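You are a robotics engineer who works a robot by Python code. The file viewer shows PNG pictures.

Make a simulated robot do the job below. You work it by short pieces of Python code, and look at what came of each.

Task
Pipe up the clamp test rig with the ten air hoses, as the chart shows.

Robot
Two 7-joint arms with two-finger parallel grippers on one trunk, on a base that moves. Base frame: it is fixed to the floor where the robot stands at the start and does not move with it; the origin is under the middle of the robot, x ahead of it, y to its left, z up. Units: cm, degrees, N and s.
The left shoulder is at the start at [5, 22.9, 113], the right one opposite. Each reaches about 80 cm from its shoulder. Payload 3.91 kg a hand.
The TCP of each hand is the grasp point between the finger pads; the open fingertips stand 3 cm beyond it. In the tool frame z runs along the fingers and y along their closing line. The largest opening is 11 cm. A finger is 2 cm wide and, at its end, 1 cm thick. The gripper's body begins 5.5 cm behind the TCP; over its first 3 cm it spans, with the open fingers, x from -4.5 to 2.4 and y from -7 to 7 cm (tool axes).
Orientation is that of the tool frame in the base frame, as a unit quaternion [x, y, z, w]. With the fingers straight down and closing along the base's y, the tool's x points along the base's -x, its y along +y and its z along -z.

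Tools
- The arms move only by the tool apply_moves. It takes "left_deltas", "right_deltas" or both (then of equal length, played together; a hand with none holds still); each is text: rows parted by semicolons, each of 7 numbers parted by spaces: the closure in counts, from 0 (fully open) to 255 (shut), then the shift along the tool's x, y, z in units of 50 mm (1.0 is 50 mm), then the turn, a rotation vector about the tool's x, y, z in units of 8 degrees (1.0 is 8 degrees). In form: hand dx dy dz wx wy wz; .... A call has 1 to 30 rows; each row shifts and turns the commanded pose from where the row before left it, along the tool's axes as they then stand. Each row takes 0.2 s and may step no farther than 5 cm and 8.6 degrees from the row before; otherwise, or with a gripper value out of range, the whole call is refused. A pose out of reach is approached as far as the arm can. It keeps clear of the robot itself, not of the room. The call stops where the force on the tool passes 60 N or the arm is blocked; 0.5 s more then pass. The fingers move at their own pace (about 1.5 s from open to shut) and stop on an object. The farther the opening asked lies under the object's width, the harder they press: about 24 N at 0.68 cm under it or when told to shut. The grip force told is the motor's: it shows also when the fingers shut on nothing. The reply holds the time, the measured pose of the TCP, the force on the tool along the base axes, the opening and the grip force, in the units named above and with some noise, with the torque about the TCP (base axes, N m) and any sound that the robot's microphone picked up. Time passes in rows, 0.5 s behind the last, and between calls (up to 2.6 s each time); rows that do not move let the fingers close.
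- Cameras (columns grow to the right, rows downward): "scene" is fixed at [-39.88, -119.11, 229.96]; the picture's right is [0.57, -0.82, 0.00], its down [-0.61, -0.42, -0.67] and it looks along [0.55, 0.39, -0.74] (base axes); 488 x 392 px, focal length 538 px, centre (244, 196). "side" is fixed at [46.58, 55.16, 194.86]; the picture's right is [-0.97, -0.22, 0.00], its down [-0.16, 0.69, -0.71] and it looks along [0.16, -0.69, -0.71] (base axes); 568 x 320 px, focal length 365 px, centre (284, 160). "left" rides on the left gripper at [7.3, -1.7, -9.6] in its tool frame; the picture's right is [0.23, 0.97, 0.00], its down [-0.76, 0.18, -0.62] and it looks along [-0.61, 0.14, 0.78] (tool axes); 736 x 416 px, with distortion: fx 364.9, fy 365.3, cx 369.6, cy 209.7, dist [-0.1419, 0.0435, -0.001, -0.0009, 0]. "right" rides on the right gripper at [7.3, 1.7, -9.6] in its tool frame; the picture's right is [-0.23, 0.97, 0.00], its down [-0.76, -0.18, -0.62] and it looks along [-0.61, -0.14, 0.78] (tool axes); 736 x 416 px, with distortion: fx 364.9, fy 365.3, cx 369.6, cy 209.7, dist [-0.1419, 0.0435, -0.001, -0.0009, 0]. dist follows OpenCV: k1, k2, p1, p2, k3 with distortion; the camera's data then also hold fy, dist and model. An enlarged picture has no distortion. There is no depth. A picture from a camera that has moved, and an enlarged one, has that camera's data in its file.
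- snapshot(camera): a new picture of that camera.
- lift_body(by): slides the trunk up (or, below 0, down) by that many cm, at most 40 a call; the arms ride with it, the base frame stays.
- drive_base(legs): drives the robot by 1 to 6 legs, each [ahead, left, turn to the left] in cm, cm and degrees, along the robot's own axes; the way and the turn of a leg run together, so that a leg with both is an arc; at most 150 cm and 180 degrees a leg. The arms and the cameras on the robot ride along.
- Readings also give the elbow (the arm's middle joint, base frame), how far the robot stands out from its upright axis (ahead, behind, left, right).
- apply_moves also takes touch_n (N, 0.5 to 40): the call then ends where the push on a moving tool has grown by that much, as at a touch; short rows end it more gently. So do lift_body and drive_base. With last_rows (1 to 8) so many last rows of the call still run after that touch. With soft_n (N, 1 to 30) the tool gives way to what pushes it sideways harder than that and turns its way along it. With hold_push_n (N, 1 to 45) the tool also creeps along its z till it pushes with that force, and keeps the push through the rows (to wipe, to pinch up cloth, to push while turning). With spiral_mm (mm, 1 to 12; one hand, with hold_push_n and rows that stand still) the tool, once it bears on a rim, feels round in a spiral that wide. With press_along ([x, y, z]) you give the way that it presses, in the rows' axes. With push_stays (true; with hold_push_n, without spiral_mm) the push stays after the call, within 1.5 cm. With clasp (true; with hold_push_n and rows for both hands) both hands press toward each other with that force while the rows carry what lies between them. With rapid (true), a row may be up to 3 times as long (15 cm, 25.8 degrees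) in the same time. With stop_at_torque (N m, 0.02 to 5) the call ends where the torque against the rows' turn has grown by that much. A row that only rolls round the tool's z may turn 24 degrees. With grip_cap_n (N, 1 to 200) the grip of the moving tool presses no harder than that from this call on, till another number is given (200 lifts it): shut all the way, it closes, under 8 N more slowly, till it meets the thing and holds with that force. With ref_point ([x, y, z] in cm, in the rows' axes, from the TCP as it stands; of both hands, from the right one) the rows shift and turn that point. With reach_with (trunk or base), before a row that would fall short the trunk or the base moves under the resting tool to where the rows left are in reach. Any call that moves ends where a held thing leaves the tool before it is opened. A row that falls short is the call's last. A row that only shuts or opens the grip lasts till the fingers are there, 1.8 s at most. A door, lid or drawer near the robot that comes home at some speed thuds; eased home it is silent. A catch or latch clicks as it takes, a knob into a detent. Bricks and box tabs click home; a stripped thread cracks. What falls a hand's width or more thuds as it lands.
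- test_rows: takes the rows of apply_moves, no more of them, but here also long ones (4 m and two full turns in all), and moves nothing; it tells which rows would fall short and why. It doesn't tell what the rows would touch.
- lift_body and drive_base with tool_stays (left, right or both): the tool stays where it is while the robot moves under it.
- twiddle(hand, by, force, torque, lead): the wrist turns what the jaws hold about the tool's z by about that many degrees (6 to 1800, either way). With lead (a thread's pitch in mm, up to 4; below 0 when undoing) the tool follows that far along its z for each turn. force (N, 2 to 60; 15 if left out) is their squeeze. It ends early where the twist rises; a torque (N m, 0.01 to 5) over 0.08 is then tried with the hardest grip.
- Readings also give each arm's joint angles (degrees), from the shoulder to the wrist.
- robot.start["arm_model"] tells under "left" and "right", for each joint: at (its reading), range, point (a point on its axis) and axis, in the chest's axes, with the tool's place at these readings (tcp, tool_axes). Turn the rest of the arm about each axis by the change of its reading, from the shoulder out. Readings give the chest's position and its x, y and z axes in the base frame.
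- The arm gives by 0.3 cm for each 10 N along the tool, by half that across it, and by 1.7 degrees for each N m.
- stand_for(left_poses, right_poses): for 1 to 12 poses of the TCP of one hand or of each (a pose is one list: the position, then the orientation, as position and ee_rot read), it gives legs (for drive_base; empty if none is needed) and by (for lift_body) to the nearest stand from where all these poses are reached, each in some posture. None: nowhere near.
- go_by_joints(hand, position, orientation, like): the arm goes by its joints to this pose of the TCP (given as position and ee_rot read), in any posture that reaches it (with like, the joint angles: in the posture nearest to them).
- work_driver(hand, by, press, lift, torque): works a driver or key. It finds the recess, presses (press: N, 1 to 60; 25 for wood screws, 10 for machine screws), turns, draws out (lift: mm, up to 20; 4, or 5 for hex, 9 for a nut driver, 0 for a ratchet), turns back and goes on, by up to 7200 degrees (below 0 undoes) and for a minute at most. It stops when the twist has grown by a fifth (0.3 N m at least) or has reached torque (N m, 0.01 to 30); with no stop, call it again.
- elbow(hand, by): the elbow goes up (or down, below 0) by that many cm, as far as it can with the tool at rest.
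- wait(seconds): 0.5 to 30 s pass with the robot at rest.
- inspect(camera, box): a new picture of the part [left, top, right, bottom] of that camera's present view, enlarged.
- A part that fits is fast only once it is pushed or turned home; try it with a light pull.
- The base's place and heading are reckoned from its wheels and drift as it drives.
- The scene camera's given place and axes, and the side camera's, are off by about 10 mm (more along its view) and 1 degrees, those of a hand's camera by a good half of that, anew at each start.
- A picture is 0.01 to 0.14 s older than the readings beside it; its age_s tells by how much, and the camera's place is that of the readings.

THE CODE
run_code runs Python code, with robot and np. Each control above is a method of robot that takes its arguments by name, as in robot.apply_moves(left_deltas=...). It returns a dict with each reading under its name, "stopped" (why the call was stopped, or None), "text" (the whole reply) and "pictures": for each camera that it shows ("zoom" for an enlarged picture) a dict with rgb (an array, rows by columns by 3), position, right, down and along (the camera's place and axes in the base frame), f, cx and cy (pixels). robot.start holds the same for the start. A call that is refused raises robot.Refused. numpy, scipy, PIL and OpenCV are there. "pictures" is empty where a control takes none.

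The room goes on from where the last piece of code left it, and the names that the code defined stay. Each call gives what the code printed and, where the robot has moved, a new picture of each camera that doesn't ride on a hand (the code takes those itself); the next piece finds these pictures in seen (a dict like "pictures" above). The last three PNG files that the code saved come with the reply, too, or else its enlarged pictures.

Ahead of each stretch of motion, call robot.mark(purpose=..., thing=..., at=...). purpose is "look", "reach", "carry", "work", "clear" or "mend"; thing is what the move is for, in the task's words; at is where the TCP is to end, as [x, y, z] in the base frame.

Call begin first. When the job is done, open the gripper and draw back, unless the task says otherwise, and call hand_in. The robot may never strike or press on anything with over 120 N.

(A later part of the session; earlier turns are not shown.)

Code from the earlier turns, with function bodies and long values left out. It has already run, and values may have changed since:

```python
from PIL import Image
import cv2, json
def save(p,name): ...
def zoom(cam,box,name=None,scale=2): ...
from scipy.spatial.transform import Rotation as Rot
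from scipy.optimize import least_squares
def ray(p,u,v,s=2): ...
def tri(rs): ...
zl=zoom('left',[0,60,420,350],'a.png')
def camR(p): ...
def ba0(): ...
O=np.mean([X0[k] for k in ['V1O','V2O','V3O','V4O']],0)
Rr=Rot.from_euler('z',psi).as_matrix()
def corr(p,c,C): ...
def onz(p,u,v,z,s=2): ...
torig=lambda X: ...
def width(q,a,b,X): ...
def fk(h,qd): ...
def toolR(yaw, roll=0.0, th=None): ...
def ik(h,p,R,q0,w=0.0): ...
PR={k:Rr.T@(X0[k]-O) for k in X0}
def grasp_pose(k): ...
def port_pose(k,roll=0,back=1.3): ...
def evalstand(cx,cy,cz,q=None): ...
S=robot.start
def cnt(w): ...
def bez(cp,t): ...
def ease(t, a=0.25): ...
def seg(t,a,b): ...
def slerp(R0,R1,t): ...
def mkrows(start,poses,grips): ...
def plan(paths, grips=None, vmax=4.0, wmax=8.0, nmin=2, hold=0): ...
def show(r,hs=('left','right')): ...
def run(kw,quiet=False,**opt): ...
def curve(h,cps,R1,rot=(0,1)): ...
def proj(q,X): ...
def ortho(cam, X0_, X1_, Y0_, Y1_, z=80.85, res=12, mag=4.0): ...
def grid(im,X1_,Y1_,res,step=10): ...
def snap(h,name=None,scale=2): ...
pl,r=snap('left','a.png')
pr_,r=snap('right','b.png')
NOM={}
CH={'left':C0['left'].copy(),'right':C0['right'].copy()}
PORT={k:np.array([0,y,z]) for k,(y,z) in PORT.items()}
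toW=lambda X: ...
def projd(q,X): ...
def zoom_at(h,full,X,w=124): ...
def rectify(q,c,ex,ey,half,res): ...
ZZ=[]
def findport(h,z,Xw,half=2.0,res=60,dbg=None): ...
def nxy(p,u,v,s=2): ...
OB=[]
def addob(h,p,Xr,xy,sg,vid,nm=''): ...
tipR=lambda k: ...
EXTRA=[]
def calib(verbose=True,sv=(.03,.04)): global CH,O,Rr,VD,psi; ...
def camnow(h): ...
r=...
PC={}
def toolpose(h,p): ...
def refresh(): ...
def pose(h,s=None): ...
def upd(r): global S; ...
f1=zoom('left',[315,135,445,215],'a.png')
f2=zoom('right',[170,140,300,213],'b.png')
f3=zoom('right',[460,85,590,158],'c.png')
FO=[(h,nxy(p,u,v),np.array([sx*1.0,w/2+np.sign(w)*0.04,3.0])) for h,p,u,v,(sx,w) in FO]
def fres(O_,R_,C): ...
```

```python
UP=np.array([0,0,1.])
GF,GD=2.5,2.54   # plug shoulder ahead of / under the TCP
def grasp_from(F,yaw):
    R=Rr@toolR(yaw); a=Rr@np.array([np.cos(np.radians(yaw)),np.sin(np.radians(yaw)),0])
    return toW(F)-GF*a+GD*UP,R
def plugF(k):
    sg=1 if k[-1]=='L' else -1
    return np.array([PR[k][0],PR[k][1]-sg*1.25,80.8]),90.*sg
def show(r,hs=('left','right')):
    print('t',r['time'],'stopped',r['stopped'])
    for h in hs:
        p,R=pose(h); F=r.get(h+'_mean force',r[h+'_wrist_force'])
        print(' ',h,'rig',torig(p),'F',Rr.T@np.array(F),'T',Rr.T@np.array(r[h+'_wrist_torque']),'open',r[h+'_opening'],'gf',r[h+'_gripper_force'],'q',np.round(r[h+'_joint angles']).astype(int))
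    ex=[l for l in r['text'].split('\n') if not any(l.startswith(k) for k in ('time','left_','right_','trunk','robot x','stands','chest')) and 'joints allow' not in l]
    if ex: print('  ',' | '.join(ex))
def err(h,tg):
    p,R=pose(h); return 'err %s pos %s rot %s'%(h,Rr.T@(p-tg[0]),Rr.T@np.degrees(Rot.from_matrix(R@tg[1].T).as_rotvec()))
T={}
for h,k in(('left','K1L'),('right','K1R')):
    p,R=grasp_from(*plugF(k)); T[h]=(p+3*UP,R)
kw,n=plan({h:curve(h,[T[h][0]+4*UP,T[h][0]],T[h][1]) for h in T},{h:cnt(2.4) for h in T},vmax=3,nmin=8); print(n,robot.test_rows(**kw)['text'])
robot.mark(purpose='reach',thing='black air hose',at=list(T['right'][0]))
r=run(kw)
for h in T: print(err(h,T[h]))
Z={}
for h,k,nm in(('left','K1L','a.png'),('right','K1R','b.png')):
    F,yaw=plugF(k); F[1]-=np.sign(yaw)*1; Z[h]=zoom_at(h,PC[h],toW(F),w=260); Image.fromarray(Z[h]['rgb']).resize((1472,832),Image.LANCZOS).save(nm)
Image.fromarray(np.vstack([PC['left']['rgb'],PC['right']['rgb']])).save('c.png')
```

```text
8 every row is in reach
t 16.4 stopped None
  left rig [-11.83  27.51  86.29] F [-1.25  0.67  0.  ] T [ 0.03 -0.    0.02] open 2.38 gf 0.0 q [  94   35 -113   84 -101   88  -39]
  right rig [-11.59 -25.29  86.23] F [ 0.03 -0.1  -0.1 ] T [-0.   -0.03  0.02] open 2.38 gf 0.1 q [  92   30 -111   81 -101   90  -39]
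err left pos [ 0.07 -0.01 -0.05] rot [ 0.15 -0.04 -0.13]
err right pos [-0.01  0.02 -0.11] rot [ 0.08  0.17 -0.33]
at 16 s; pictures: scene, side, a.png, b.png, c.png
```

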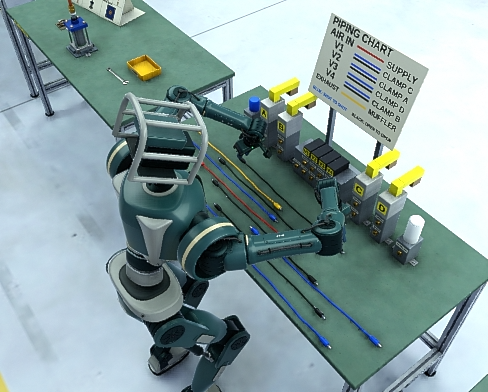

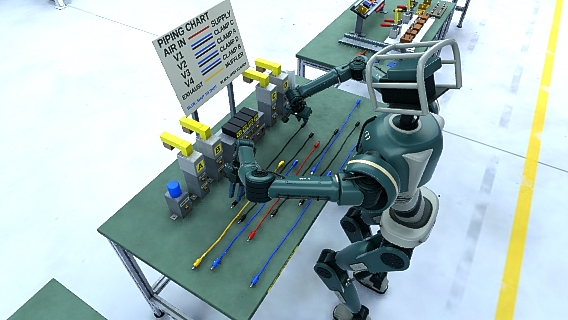

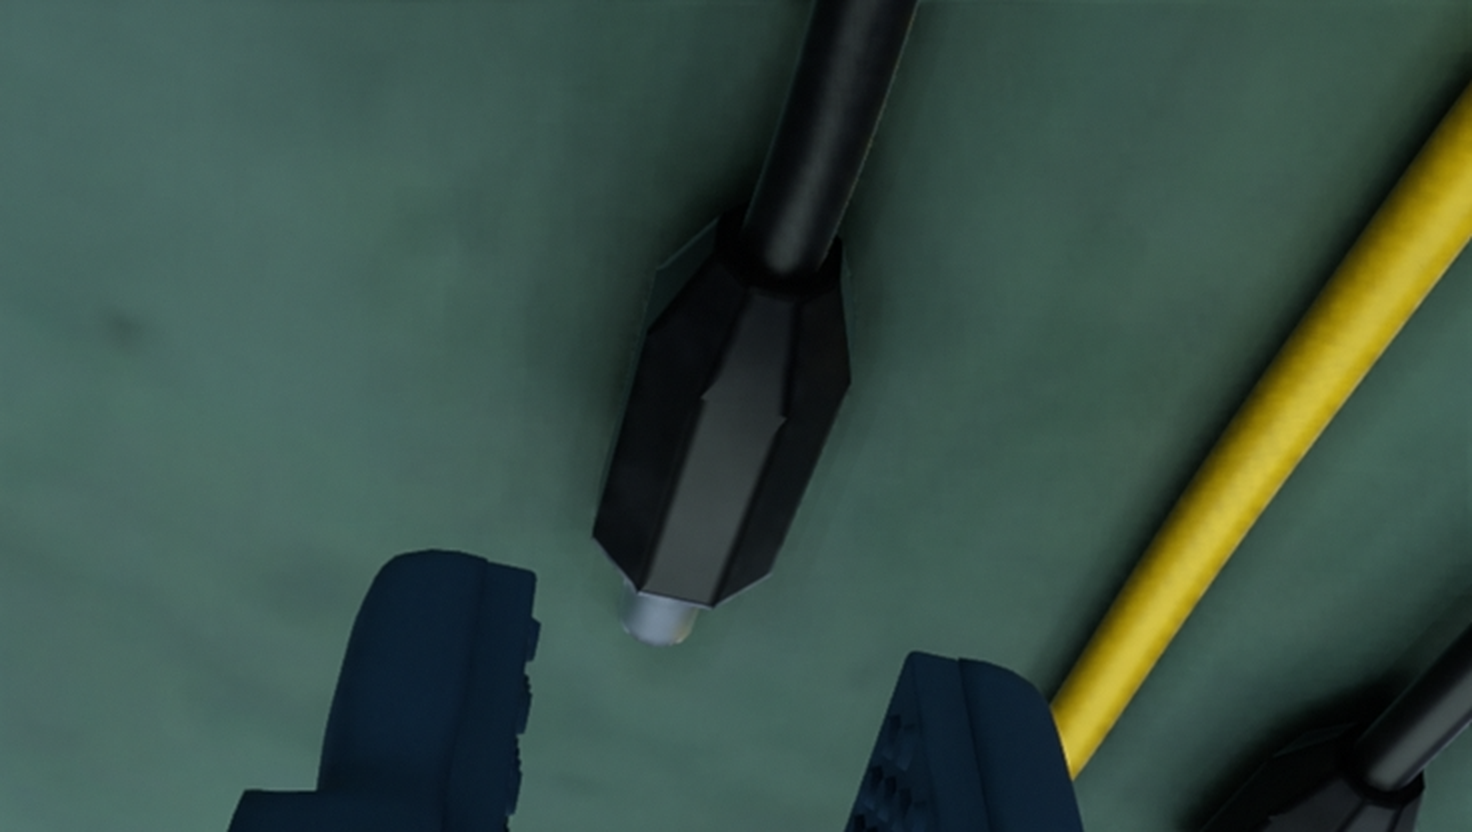

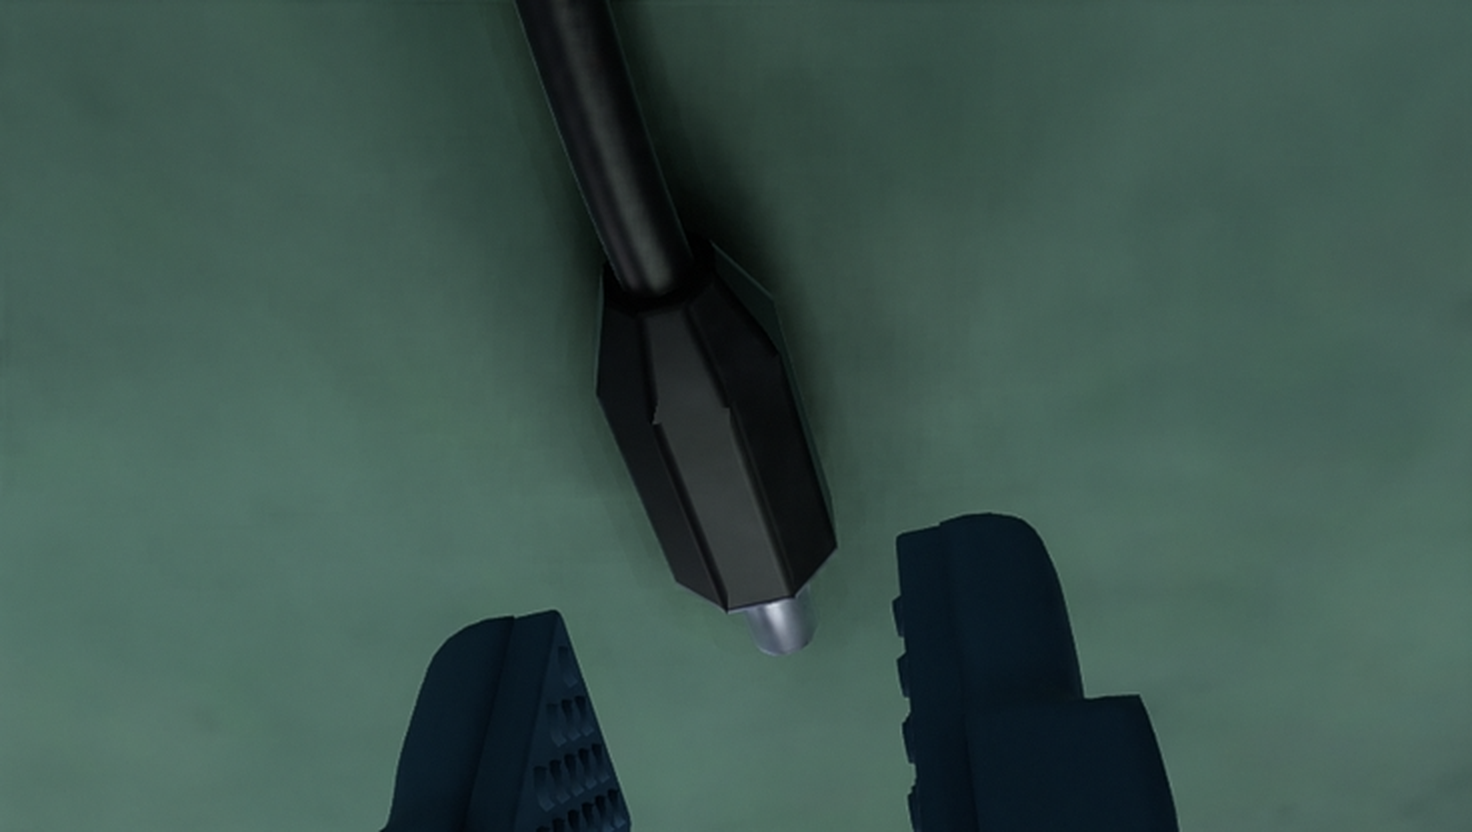

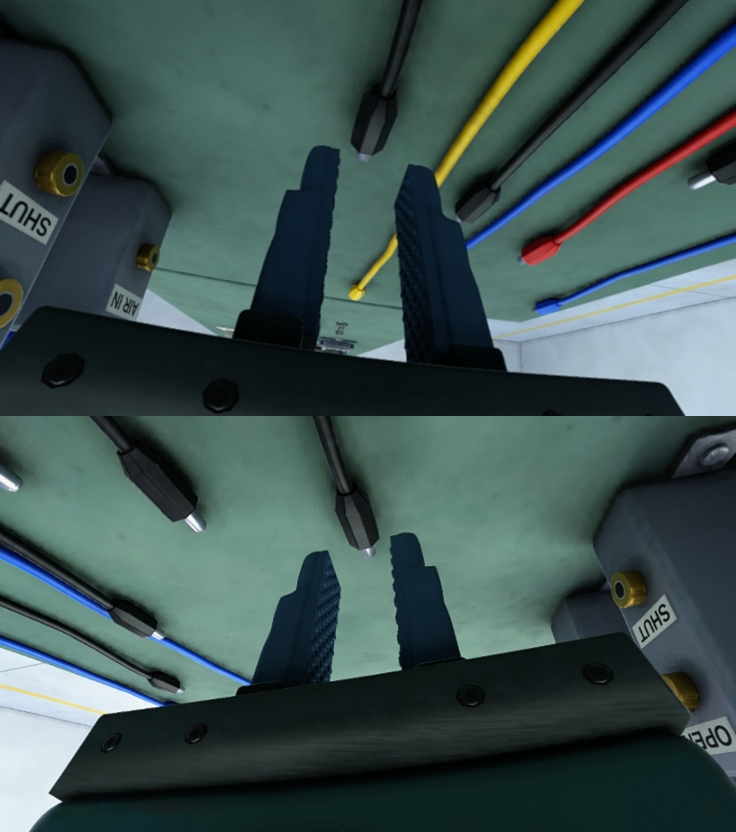

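```python
VID=[2]
def look_ports(h,ks,add=True,half=1.5,dbg=None,w=124):
    out={}
    for k in ks:
        z=zoom_at(h,PC[h],toW(PORT[k]),w=w); d=findport(h,z,toW(PORT[k]),half=half,dbg=dbg); out[k]=d
        good=d['rms']<.012 and .38<d['r']<.48 and d['frac']>.6
        print(h,k,'off',torig(d['X'])-PORT[k],'r %.3f rms %.3f sc %.2f fr %.2f'%(d['r'],d['rms'],d['score'],d['frac']),'' if good else 'BAD')
        if add and good: addob(h,z,PORT[k],d['xy'],.015,VID[0],k)
    VID[0]+=1; return out
dbg=[]
look_ports('left',['AS','AIR'],dbg=dbg); look_ports('right',['DS'],dbg=dbg)
# earlier views, now by the finder
OB[:]=[o for o in OB if o['vid']>1]
for h,k,z in ZZ:
    d=findport(h,z,toW(PORT[k]),half=1.5,dbg=dbg); print(h,k,d['r'],d['rms'],d['frac'])
    if d['rms']<.012 and d['frac']>.6: addob(h,z,PORT[k],d['xy'],.015,0 if h=='left' else 1,k)
Image.fromarray(np.hstack(dbg)).save('a.png')
calib(2)
t8=np.tan(np.pi/8)
def vert(s,iy,iz,w): # octagon corner: iy,iz in (+-1,+-t8)
    return np.array([s,iy*w/2,iz*w/2])
VO={'left':[(0,-t8,1,639,592),(0,t8,1,715,606),(0,-1,t8,594,536),(0,1,t8,770,574),(1,-t8,1,704,400),(1,t8,1,784,419),(1,-1,t8,646,332),(1,1,t8,851,383),(1,-1,-t8,657,270)],
    'right':[(0,-t8,1,727,610),(0,t8,1,792,596),(0,-1,t8,676,580),(0,1,t8,837,546),(1,-t8,1,654,423),(1,t8,1,729,407),(1,-1,t8,596,394),(1,1,t8,778,353),(1,1,-t8,774,297),(0,1,-t8,832,503)]}
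for w in (1.4,1.5):
    def res(x):
        r=[]
        for i,h in enumerate(VO):
            q=corr(Z[h],h,CH); X=x[1+4*i:4+4*i]; R=Rot.from_euler('z',x[4+4*i],degrees=True).as_matrix()
            for s,iy,iz,u,v in VO[h]: r+=list(projd(q,toW(X+R@vert(-s*x[0],iy,iz,w)))-np.array([u,v])/2)
        return r
    s=least_squares(res,np.r_[2.4,plugF('K1L')[0],90,plugF('K1R')[0],-90]); print(w,s.x,np.sqrt(np.mean(s.fun**2)))
print(plugF('K1L'),plugF('K1R'))
```

```text
left AS off [ 0.    0.12 -0.2 ] r 0.431 rms 0.005 sc 0.48 fr 1.00 
left AIR off [-0.    0.07 -0.18] r 0.431 rms 0.005 sc 0.47 fr 1.00 
right DS off [-0.   -0.13 -0.22] r 0.432 rms 0.006 sc 0.48 fr 1.00 
left AS 0.43272359217906675 0.005129697025686397 1.0
left AIR 0.43307623159460223 0.005238480107953603 1.0
right DS 0.4293445791551916 0.005943124105391077 1.0
right DO 0.4302374989884619 0.005478119146489776 1.0
right MUF 0.4291075559243987 0.0058864256086393375 1.0
left 2 AS [-0.02 -0.  ]
left 2 AIR [0.02 0.01]
right 3 DS [0.   0.01]
left 0 AS [ 0.01 -0.01]
left 0 AIR [-0.01  0.  ]
right 1 DS [-0.   -0.02]
right 1 DO [0. 0.]
right 1 MUF [-0.01  0.01]
cost 18.4 n 8 O [ 89.27 -57.04  -0.41] +- [0.04 0.04 0.04] psi -16.875 tilt [-0. -0.]
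left [ 0.02 -0.83  0.87] [-0.2   0.16 -0.1 ] +- [0.04 0.03 0.03] [0.11 0.15 0.12]
right [ 0.35  0.54 -0.39] [-0.16 -0.64 -0.1 ] +- [0.05 0.03 0.04] [0.11 0.15 0.12]
1.4 [  2.27 -11.68  29.51  81.46  89.94 -11.63 -27.54  81.46 -90.42] 0.949452276239342
1.5 [  2.43 -11.79  30.39  80.79  89.94 -11.78 -28.46  80.66 -90.42] 0.9494522762393227
(array([-11.9 ,  30.01,  80.8 ]), 90.0) (array([-11.58, -27.8 ,  80.8 ]), -90.0)
at 16 s; pictures: a.png
```

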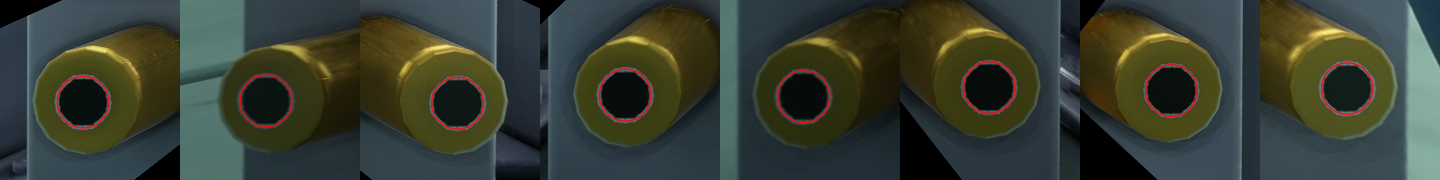

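```python
from scipy.ndimage import gaussian_filter,map_coordinates
PW=[1.46]
def plug_edges(w,tip=True):
    Lh,Lt,wt,Lp,rp=1.62*w,2.17*w,0.60*w,SH['Lp']*w,SH['rp']*w
    Lh,Lt,wt=SH['Lh']*w,SH['Lt']*w,SH['wt']*w
    an=np.pi/8+np.arange(8)*np.pi/4; c=np.c_[np.cos(an),np.sin(an)]/np.cos(np.pi/8)/2
    A=np.c_[np.zeros(8),c*w];B=np.c_[np.full(8,-Lh),c*w];C=np.c_[np.full(8,-Lt),c*wt]
    am=an+np.pi/8; n1=np.c_[np.zeros(8),np.cos(am),np.sin(am)]; k=(w-wt)/2/(Lt-Lh); n2=n1+[-k,0,0]; E=[]
    for i in range(8):
        j=(i+1)%8
        E+=[(A[i],B[i],n1[i],n1[i-1],5),(A[i],A[j],n1[i],np.array([1.,0,0]),3),(B[i],C[i],n2[i],n2[i-1],2),(C[i],C[j],n2[i],np.array([-1.,0,0]),1),(B[i],B[j],n1[i],n2[i],1)]
    return E
SH=dict(Lh=1.62,Lt=2.17,wt=.60,Lp=.85,rp=.24)
def plugR(yaw,pitch=0,roll=0): return Rot.from_euler('ZYX',[yaw,-pitch,roll],degrees=True).as_matrix()
def plug_samples(camL,w,zmin=-9):
    P_,D_=[],[]
    for a,b,n1,n2,m in plug_edges(w):
        mid=(a+b)/2; v=camL-mid; v/=np.linalg.norm(v)
        if max(n1@v,n2@v)<0.02 or mid[2]<zmin: continue
        for t in (np.arange(m*3)+1)/(m*3+1): P_.append((a+(b-a)*t)/w); D_.append((b-a)/np.linalg.norm(b-a))
    return np.array(P_),np.array(D_)
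def gradimg(rgb,sg):
    im=np.sqrt(np.asarray(rgb,np.float32)+6)*16
    return np.stack([gaussian_filter(im,(sg,sg,0),order=(0,1,0)),gaussian_filter(im,(sg,sg,0),order=(1,0,0))],0)
def fitplug(views,x0,free,zmin=-9,scales=(6,3,1.5),prior=None,dbg=None,masks=None):
    # views: cameras whose frame is that of x; x=[X,Y,Z,yaw,pitch,roll,w]
    from scipy.optimize import minimize
    x=np.array(x0,float); step=np.array([.05,.05,.05,1.5,1.5,3,.02])
    for sg in scales:
        dat=[]
        for q in views:
            R=plugR(*x[3:6]); Pn,D=plug_samples(R.T@(q['position']-x[:3]),x[6],zmin)
            ppc=q['f']/np.linalg.norm(q['position']-x[:3]); s_=max(sg*ppc/60,.7)
            dat.append((q,Pn,D,gradimg(q['rgb'],s_)*s_))
        def score(y,each=False):
            xx=x.copy(); xx[free]=x[free]+y*step[free]; R=plugR(*xx[3:6]); tot=0
            for q,Pn,D,G in dat:
                W=xx[:3]+(Pn*xx[6])@R.T; u=projd(q,W)-.5; t=projd(q,W+.01*D@R.T)-.5-u; t/=np.linalg.norm(t,axis=1)[:,None]
                g2=0
                for c in range(3):
                    gx=map_coordinates(G[0,...,c],[u[:,1],u[:,0]],order=1);gy=map_coordinates(G[1,...,c],[u[:,1],u[:,0]],order=1)
                    g2=g2+(gx*t[:,1]-gy*t[:,0])**2
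                g=np.sqrt(g2/3); tot+=np.mean(g/(g+4))
            if prior is not None: tot-=0.002*np.sum(((xx-np.array(x0))/prior)**2)
            return -tot
        k=len(free); s=minimize(score,np.zeros(k),method='Nelder-Mead',options=dict(initial_simplex=np.vstack([np.zeros(k),np.eye(k)*sg/2]),xatol=.02,fatol=1e-5,maxfev=700))
        x[free]=x[free]+s.x*step[free]
    if dbg is not None:
        for q,Pn,D,G in dat:
            R=plugR(*x[3:6]); u=projd(q,x[:3]+(Pn*x[6])@R.T); c=u.mean(0); ppc=q['f']/np.linalg.norm(q['position']-x[:3]); k=130/ppc
            M=np.array([[k,0,240-k*(c[0]-.5)],[0,k,240-k*(c[1]-.5)]]); im=cv2.warpAffine((255*(np.asarray(q['rgb'])/255.)**.7).astype(np.uint8),M,(480,480),flags=cv2.INTER_CUBIC)
            for p in (u-c)*k+240: cv2.circle(im,tuple(np.round(p*16).astype(int)),20,(255,0,255),-1,cv2.LINE_AA,4)
            dbg.append(im)
    return x,-s.fun/len(views)
def rigcam(p,h):
    q=corr(p,h,CH); q['position']=torig(q['position'])
    for k in('right','down','along'): q[k]=Rr.T@q[k]
    return q
dbg=[]
for h,k,old in(('left','K1L',pl),('right','K1R',pr_)):
    F,yaw=plugF(k); x0=np.r_[-11.73,(29.9 if h=='left' else -27.9),81.15,yaw,0,0,1.45]
    x,s=fitplug([rigcam(Z[h],h),rigcam(old,h)],x0,[0,1,2,3,6],dbg=dbg); print(k,x,x[6],s)
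for h,k,old in(('left','K2L',pl),('right','K3R',pr_)):
    F,yaw=plugF(k); F[2]=81.15; z=zoom_at(h,PC[h],toW(F-[0,np.sign(yaw),0]),w=200)
    x,s=fitplug([rigcam(z,h),rigcam(old,h)],np.r_[F,yaw,0,0,1.45],[0,1,2,3,6],scales=(10,6,3,1.5),dbg=dbg); print(k,x,x[6],s,F)
Image.fromarray(np.vstack([np.hstack(dbg[:4]),np.hstack(dbg[4:])])).save('a.png')
```

```text
K1L [-11.74  30.05  81.05  89.85   0.     0.     1.43] 1.4299132883632013 0.653665651952569
K1R [-11.68 -28.03  81.06 -89.68   0.     0.     1.43] 1.428754172495885 0.5744439973770277
K2L [-18.61  34.56  81.05  90.35   0.     0.     1.46] 1.4572648721032861 0.6624293675886281 [-18.59  34.47  81.15]
K3R [-27.44 -31.68  81.1  -94.79   0.     0.     1.56] 1.562277391188768 0.5263167323912817 [-27.33 -31.74  81.15]
at 16 s; pictures: a.png
```

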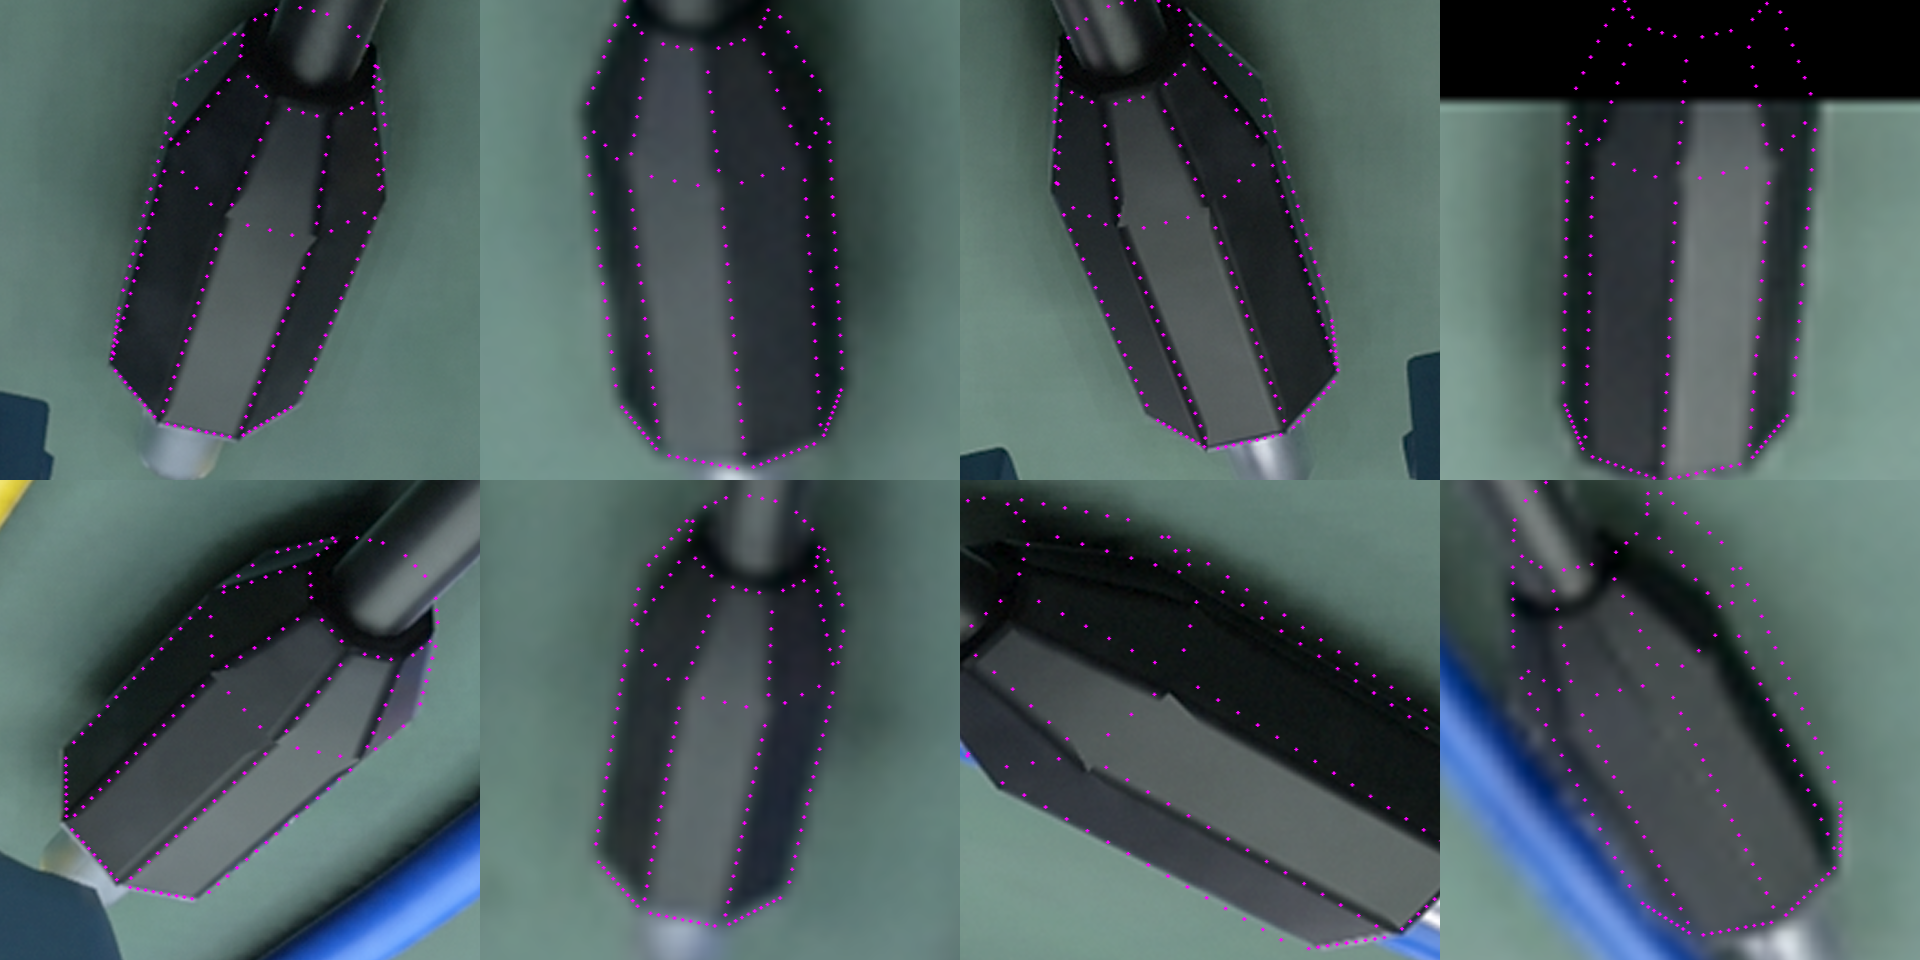

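```python
ZP=81.05; W0=1.445
def line(h,tg): return curve(h,[tg[0]],tg[1])
T={'left':grasp_from(np.array([-11.74,30.05,ZP]),89.9),'right':grasp_from(np.array([-11.68,-28.03,ZP]),-90)}
kw,n=plan({h:line(h,T[h]) for h in T},vmax=1.0,nmin=4)
robot.mark(purpose='reach',thing='black air hose',at=list(T['right'][0]))
r=run(kw,touch_n=6)
for h in T: print(err(h,T[h]))
def still(hs,g,n=1): return {h+'_deltas':'; '.join(['%d 0 0 0 0 0 0'%g]*n) for h in hs}
if r['stopped'] is None:
    r=run(still(T,255,2))
    for h in T: print(err(h,T[h]))
def inhand_zoom(h,w=200):
    p,R=pose(h); return zoom_at(h,PC[h],p+R@np.array([0,0,2.8]),w=w)
for h,nm in(('left','a.png'),('right','b.png')):
    Z[h]=inhand_zoom(h); Image.fromarray(Z[h]['rgb']).resize((1472,832),Image.LANCZOS).save(nm)
```

```text
t 18.0 stopped None
  left rig [-11.79  27.55  83.6 ] F [ 1.01  0.1  -0.1 ] T [-0.01 -0.01 -0.01] open 2.38 gf 0.0 q [  90   34 -114   82 -103   86  -38]
  right rig [-11.78 -25.45  83.52] F [-0.11  0.7  -0.4 ] T [-0.04 -0.02 -0.02] open 2.38 gf 0.2 q [  89   30 -112   79 -103   87  -38]
err left pos [-0.04 -0.    0.01] rot [0.24 0.04 0.07]
err right pos [-0.1   0.08 -0.07] rot [-0.08  0.14  0.16]
t 18.7 stopped None
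  left rig [-11.87  27.54  83.61] F [-0.02  0.03  0.07] T [-0.03  0.    0.01] open 1.38 gf 23.9 q [  90   34 -114   82 -102   86  -39]
  right rig [-11.79 -25.45  83.53] F [-0.15  0.25  0.19] T [ 0.02 -0.01  0.02] open 1.4 gf 24.0 q [  89   30 -112   79 -103   87  -38]
err left pos [-0.13 -0.01  0.02] rot [-0.28  0.25  0.16]
err right pos [-0.11  0.08 -0.06] rot [-0.09  0.13  0.15]
at 19 s; pictures: scene, side, a.png, b.png
```

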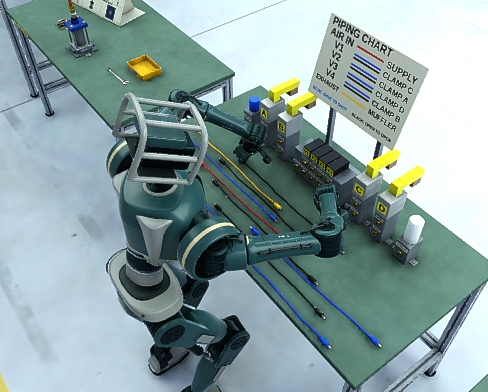

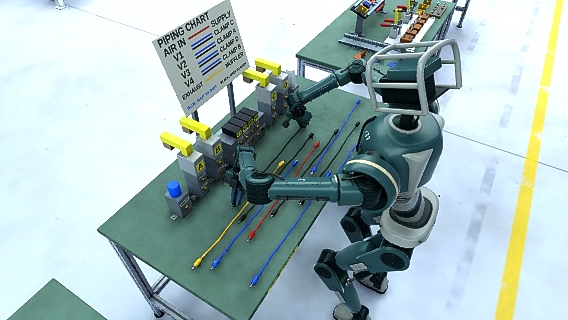

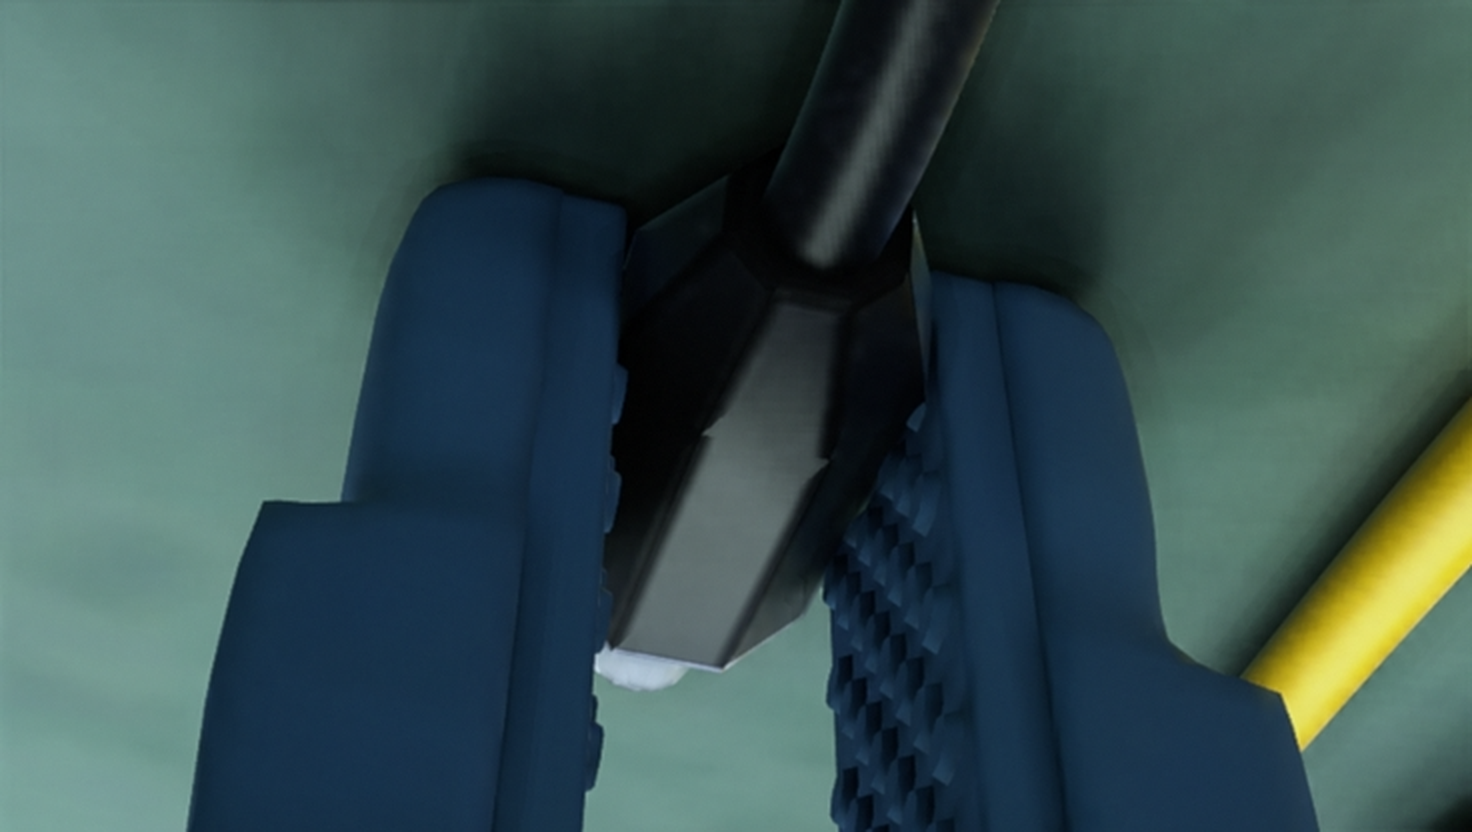

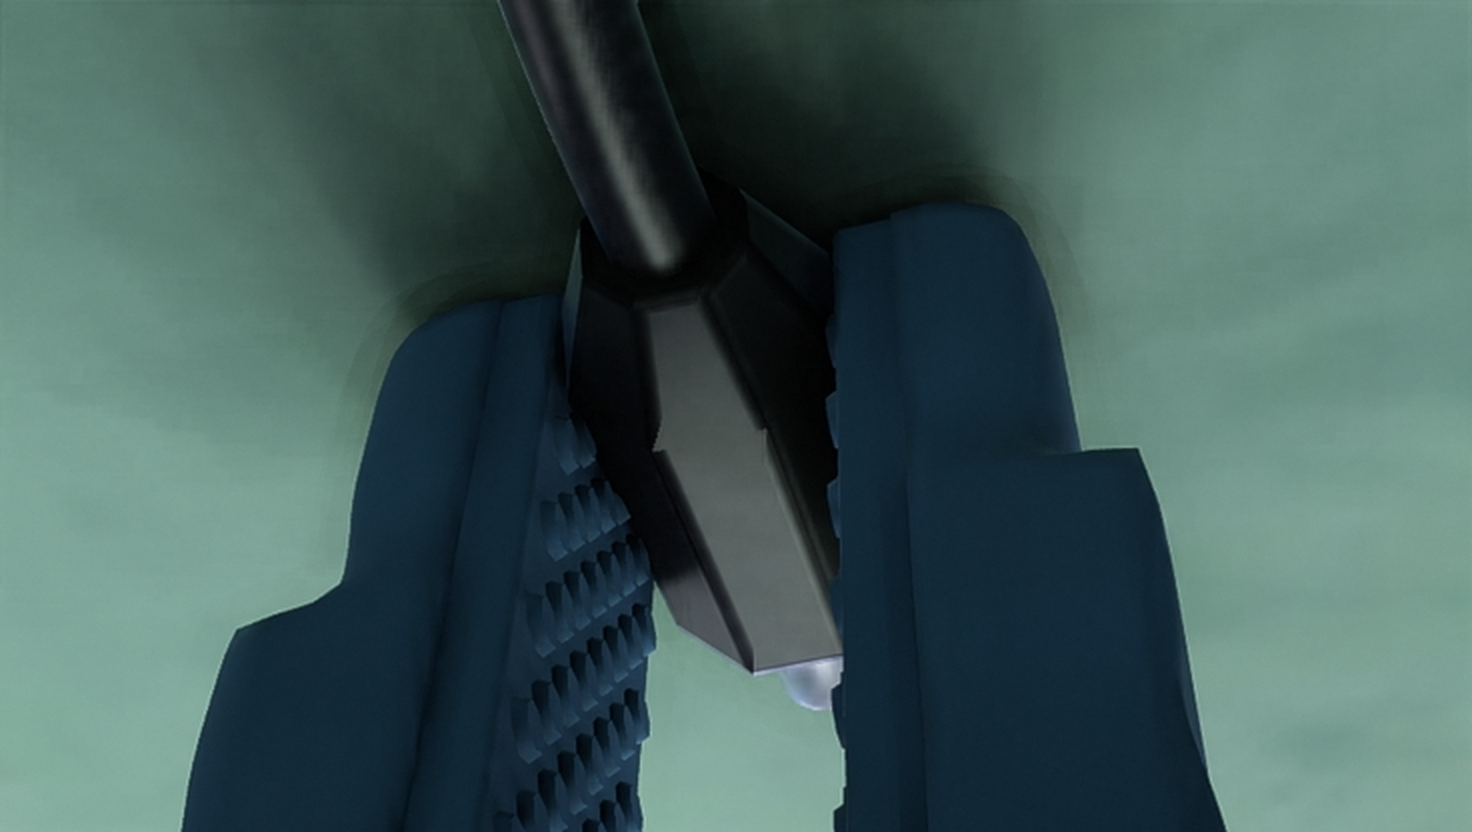

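```python
RG=toolR(0)   # tool axes in the grip frame (x along the plug, z up)
def gripcam(h,p):
    q=dict(p); o,R0=NOM[h]; R=RG@R0@Rot.from_rotvec(CH[h][3:]).as_matrix()
    q['position']=RG@(o+R0@CH[h][:3]); q['right'],q['down'],q['along']=R.T; return q
IH={}
def inhand(h,x0=None,dbg=None,free=[0,1,2,3,4],scales=(4,2,1.2)):
    z=inhand_zoom(h); x0=np.array([GF,0,-GD,0,0,0,W0]) if x0 is None else np.array(x0)
    x,s=fitplug([gripcam(h,z)],x0,free,zmin=0.2,scales=scales,prior=np.array([.15,.05,.15,1,3,3,.02]),dbg=dbg)
    print('inhand',h,np.round(x[:6],3).tolist(),'s %.2f'%s); return x
dbg=[]
for h in('left','right'):
    IH[h]=inhand(h,dbg=dbg); p,R=pose(h); print('  -> rig',torig(p+R@RG.T@IH[h][:3]))
Image.fromarray(np.hstack(dbg)).save('a.png')
LP=1.25
def port_tcp(h,k,gap,roll=0.,ih=None,off=(0,0)):
    # TCP pose that puts the plug on the port's axis with its shoulder `gap` before the face
    ih=IH[h] if ih is None else ih
    Rg=Rr@Rot.from_euler('x',-roll,degrees=True).as_matrix()@plugR(ih[3],ih[4]).T
    return toW(PORT[k]+[-gap,off[0],off[1]])-Rg@ih[:3],Rg@RG
nomIH=np.array([GF,0,-GD,0,0,0,W0])
T={'left':port_tcp('left','AO',2.8,ih=nomIH),'right':port_tcp('right','V2O',2.8,ih=nomIH)}
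paths={}
for h in T:
    p0=pose(h)[0]; paths[h]=curve(h,[p0+Rr@[-3,0,13],T[h][0]+Rr@[-13,0,9 if h=='right' else 5],T[h][0]+Rr@[-5,0,0],T[h][0]],T[h][1],rot=(0.08,.88))
kw,n=plan(paths,vmax=3.2,wmax=7.5); print(n,robot.test_rows(**kw)['text'])
for s in np.linspace(0,1,11): print(round(s,1),torig(paths['left'](s)[0]),torig(paths['right'](s)[0]))
```

```text
inhand left [2.553, -0.003, -2.54, -0.688, 0.313, 0.0] s 0.51
  -> rig [-11.88  30.08  81.06]
inhand right [2.708, -0.04, -2.624, -0.509, -0.134, 0.0] s 0.52
  -> rig [-11.82 -28.17  80.91]
21 every row is in reach
0.0 [-11.87  27.54  83.61] [-11.79 -25.45  83.53]
0.1 [-13.05  27.72  88.12] [-12.97 -24.01  87.95]
0.2 [-14.04  28.16  91.34] [-13.97 -20.47  90.92]
0.3 [-14.63  28.74  93.43] [-14.58 -15.86  92.59]
0.4 [-14.72  29.35  94.57] [-14.68 -10.99  93.13]
0.5 [-14.23  29.91  94.94] [-14.2   -6.51  92.77]
0.6 [-13.16  30.37  94.75] [-13.14  -2.84  91.76]
0.7 [-11.57  30.7   94.19] [-11.57  -0.21  90.38]
0.8 [-9.6 30.9 93.5] [-9.6   1.35 88.95]
0.9 [-7.42 30.98 92.9 ] [-7.42  2.   87.81]
1.0 [-5.3  30.99 92.64] [-5.3   2.1  87.34]
at 19 s; pictures: scene, side, a.png
```

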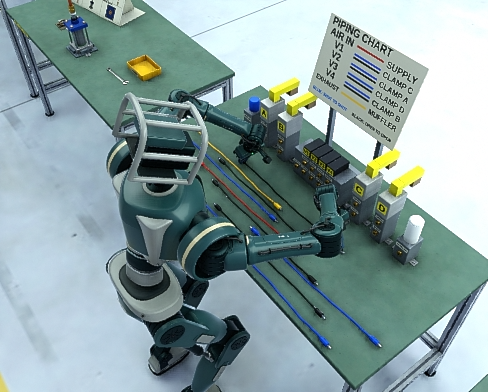

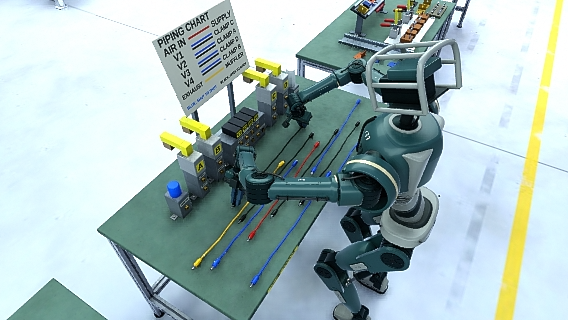

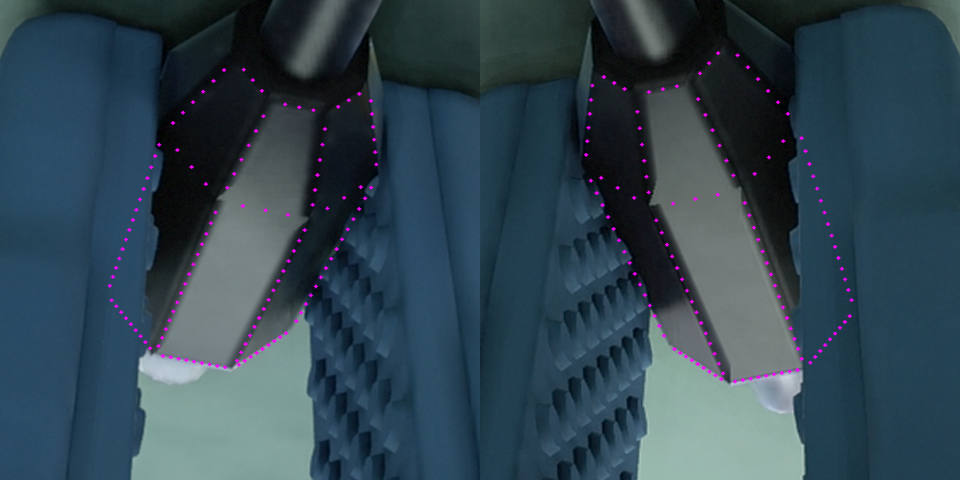

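```python
REF={}
def set_ih(h,F):
    # plug still lies on the bench at rig point F: that fixes its place in the fingers
    p,R=pose(h); G=RG@R.T; v=G@(toW(F)-p); up=G@UP
    IH[h]=np.array([v[0],0,v[2],0,np.degrees(np.arcsin(-up[0])),0,W0]); IH[h][4]*=1
    REF[h]=inhand_zoom(h); print('IH',h,np.round(IH[h],3).tolist())
FIT0=dict(IH)
set_ih('left',[-11.74,30.05,ZP]); set_ih('right',[-11.68,-28.03,ZP])
robot.mark(purpose='carry',thing='black air hose',at=list(T['right'][0]))
r=run(kw)
for h in T: print(err(h,T[h]))
Image.fromarray(np.vstack([PC['left']['rgb'],PC['right']['rgb']])).resize((1104,1248),Image.LANCZOS).save('a.png')
zoom('side',[170,110,350,240],'b.png'); zoom('scene',[215,95,345,225],'c.png');
```

```text
IH left [2.521, 0.0, -2.547, 0.0, 0.281, 0.0, 1.445]
IH right [2.574, 0.0, -2.48, 0.0, -0.094, 0.0, 1.445]
t 23.2 stopped None
  left rig [-5.08 31.01 92.69] F [ 0.05 -0.51  0.5 ] T [-0.01  0.01  0.  ] open 1.36 gf 23.7 q [ 101   52 -112   89 -100   57 -138]
  right rig [-5.37  2.15 87.65] F [ 0.29 -0.96 -0.1 ] T [-0.01 -0.01  0.  ] open 1.36 gf 24.0 q [  90    3 -107   68 -108   64 -108]
err left pos [0.22 0.02 0.05] rot [-0.19 -0.19  0.09]
err right pos [-0.07  0.05  0.31] rot [ 0.19 -0.11  0.41]
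at 23 s; pictures: scene, side, a.png, b.png, c.png
```

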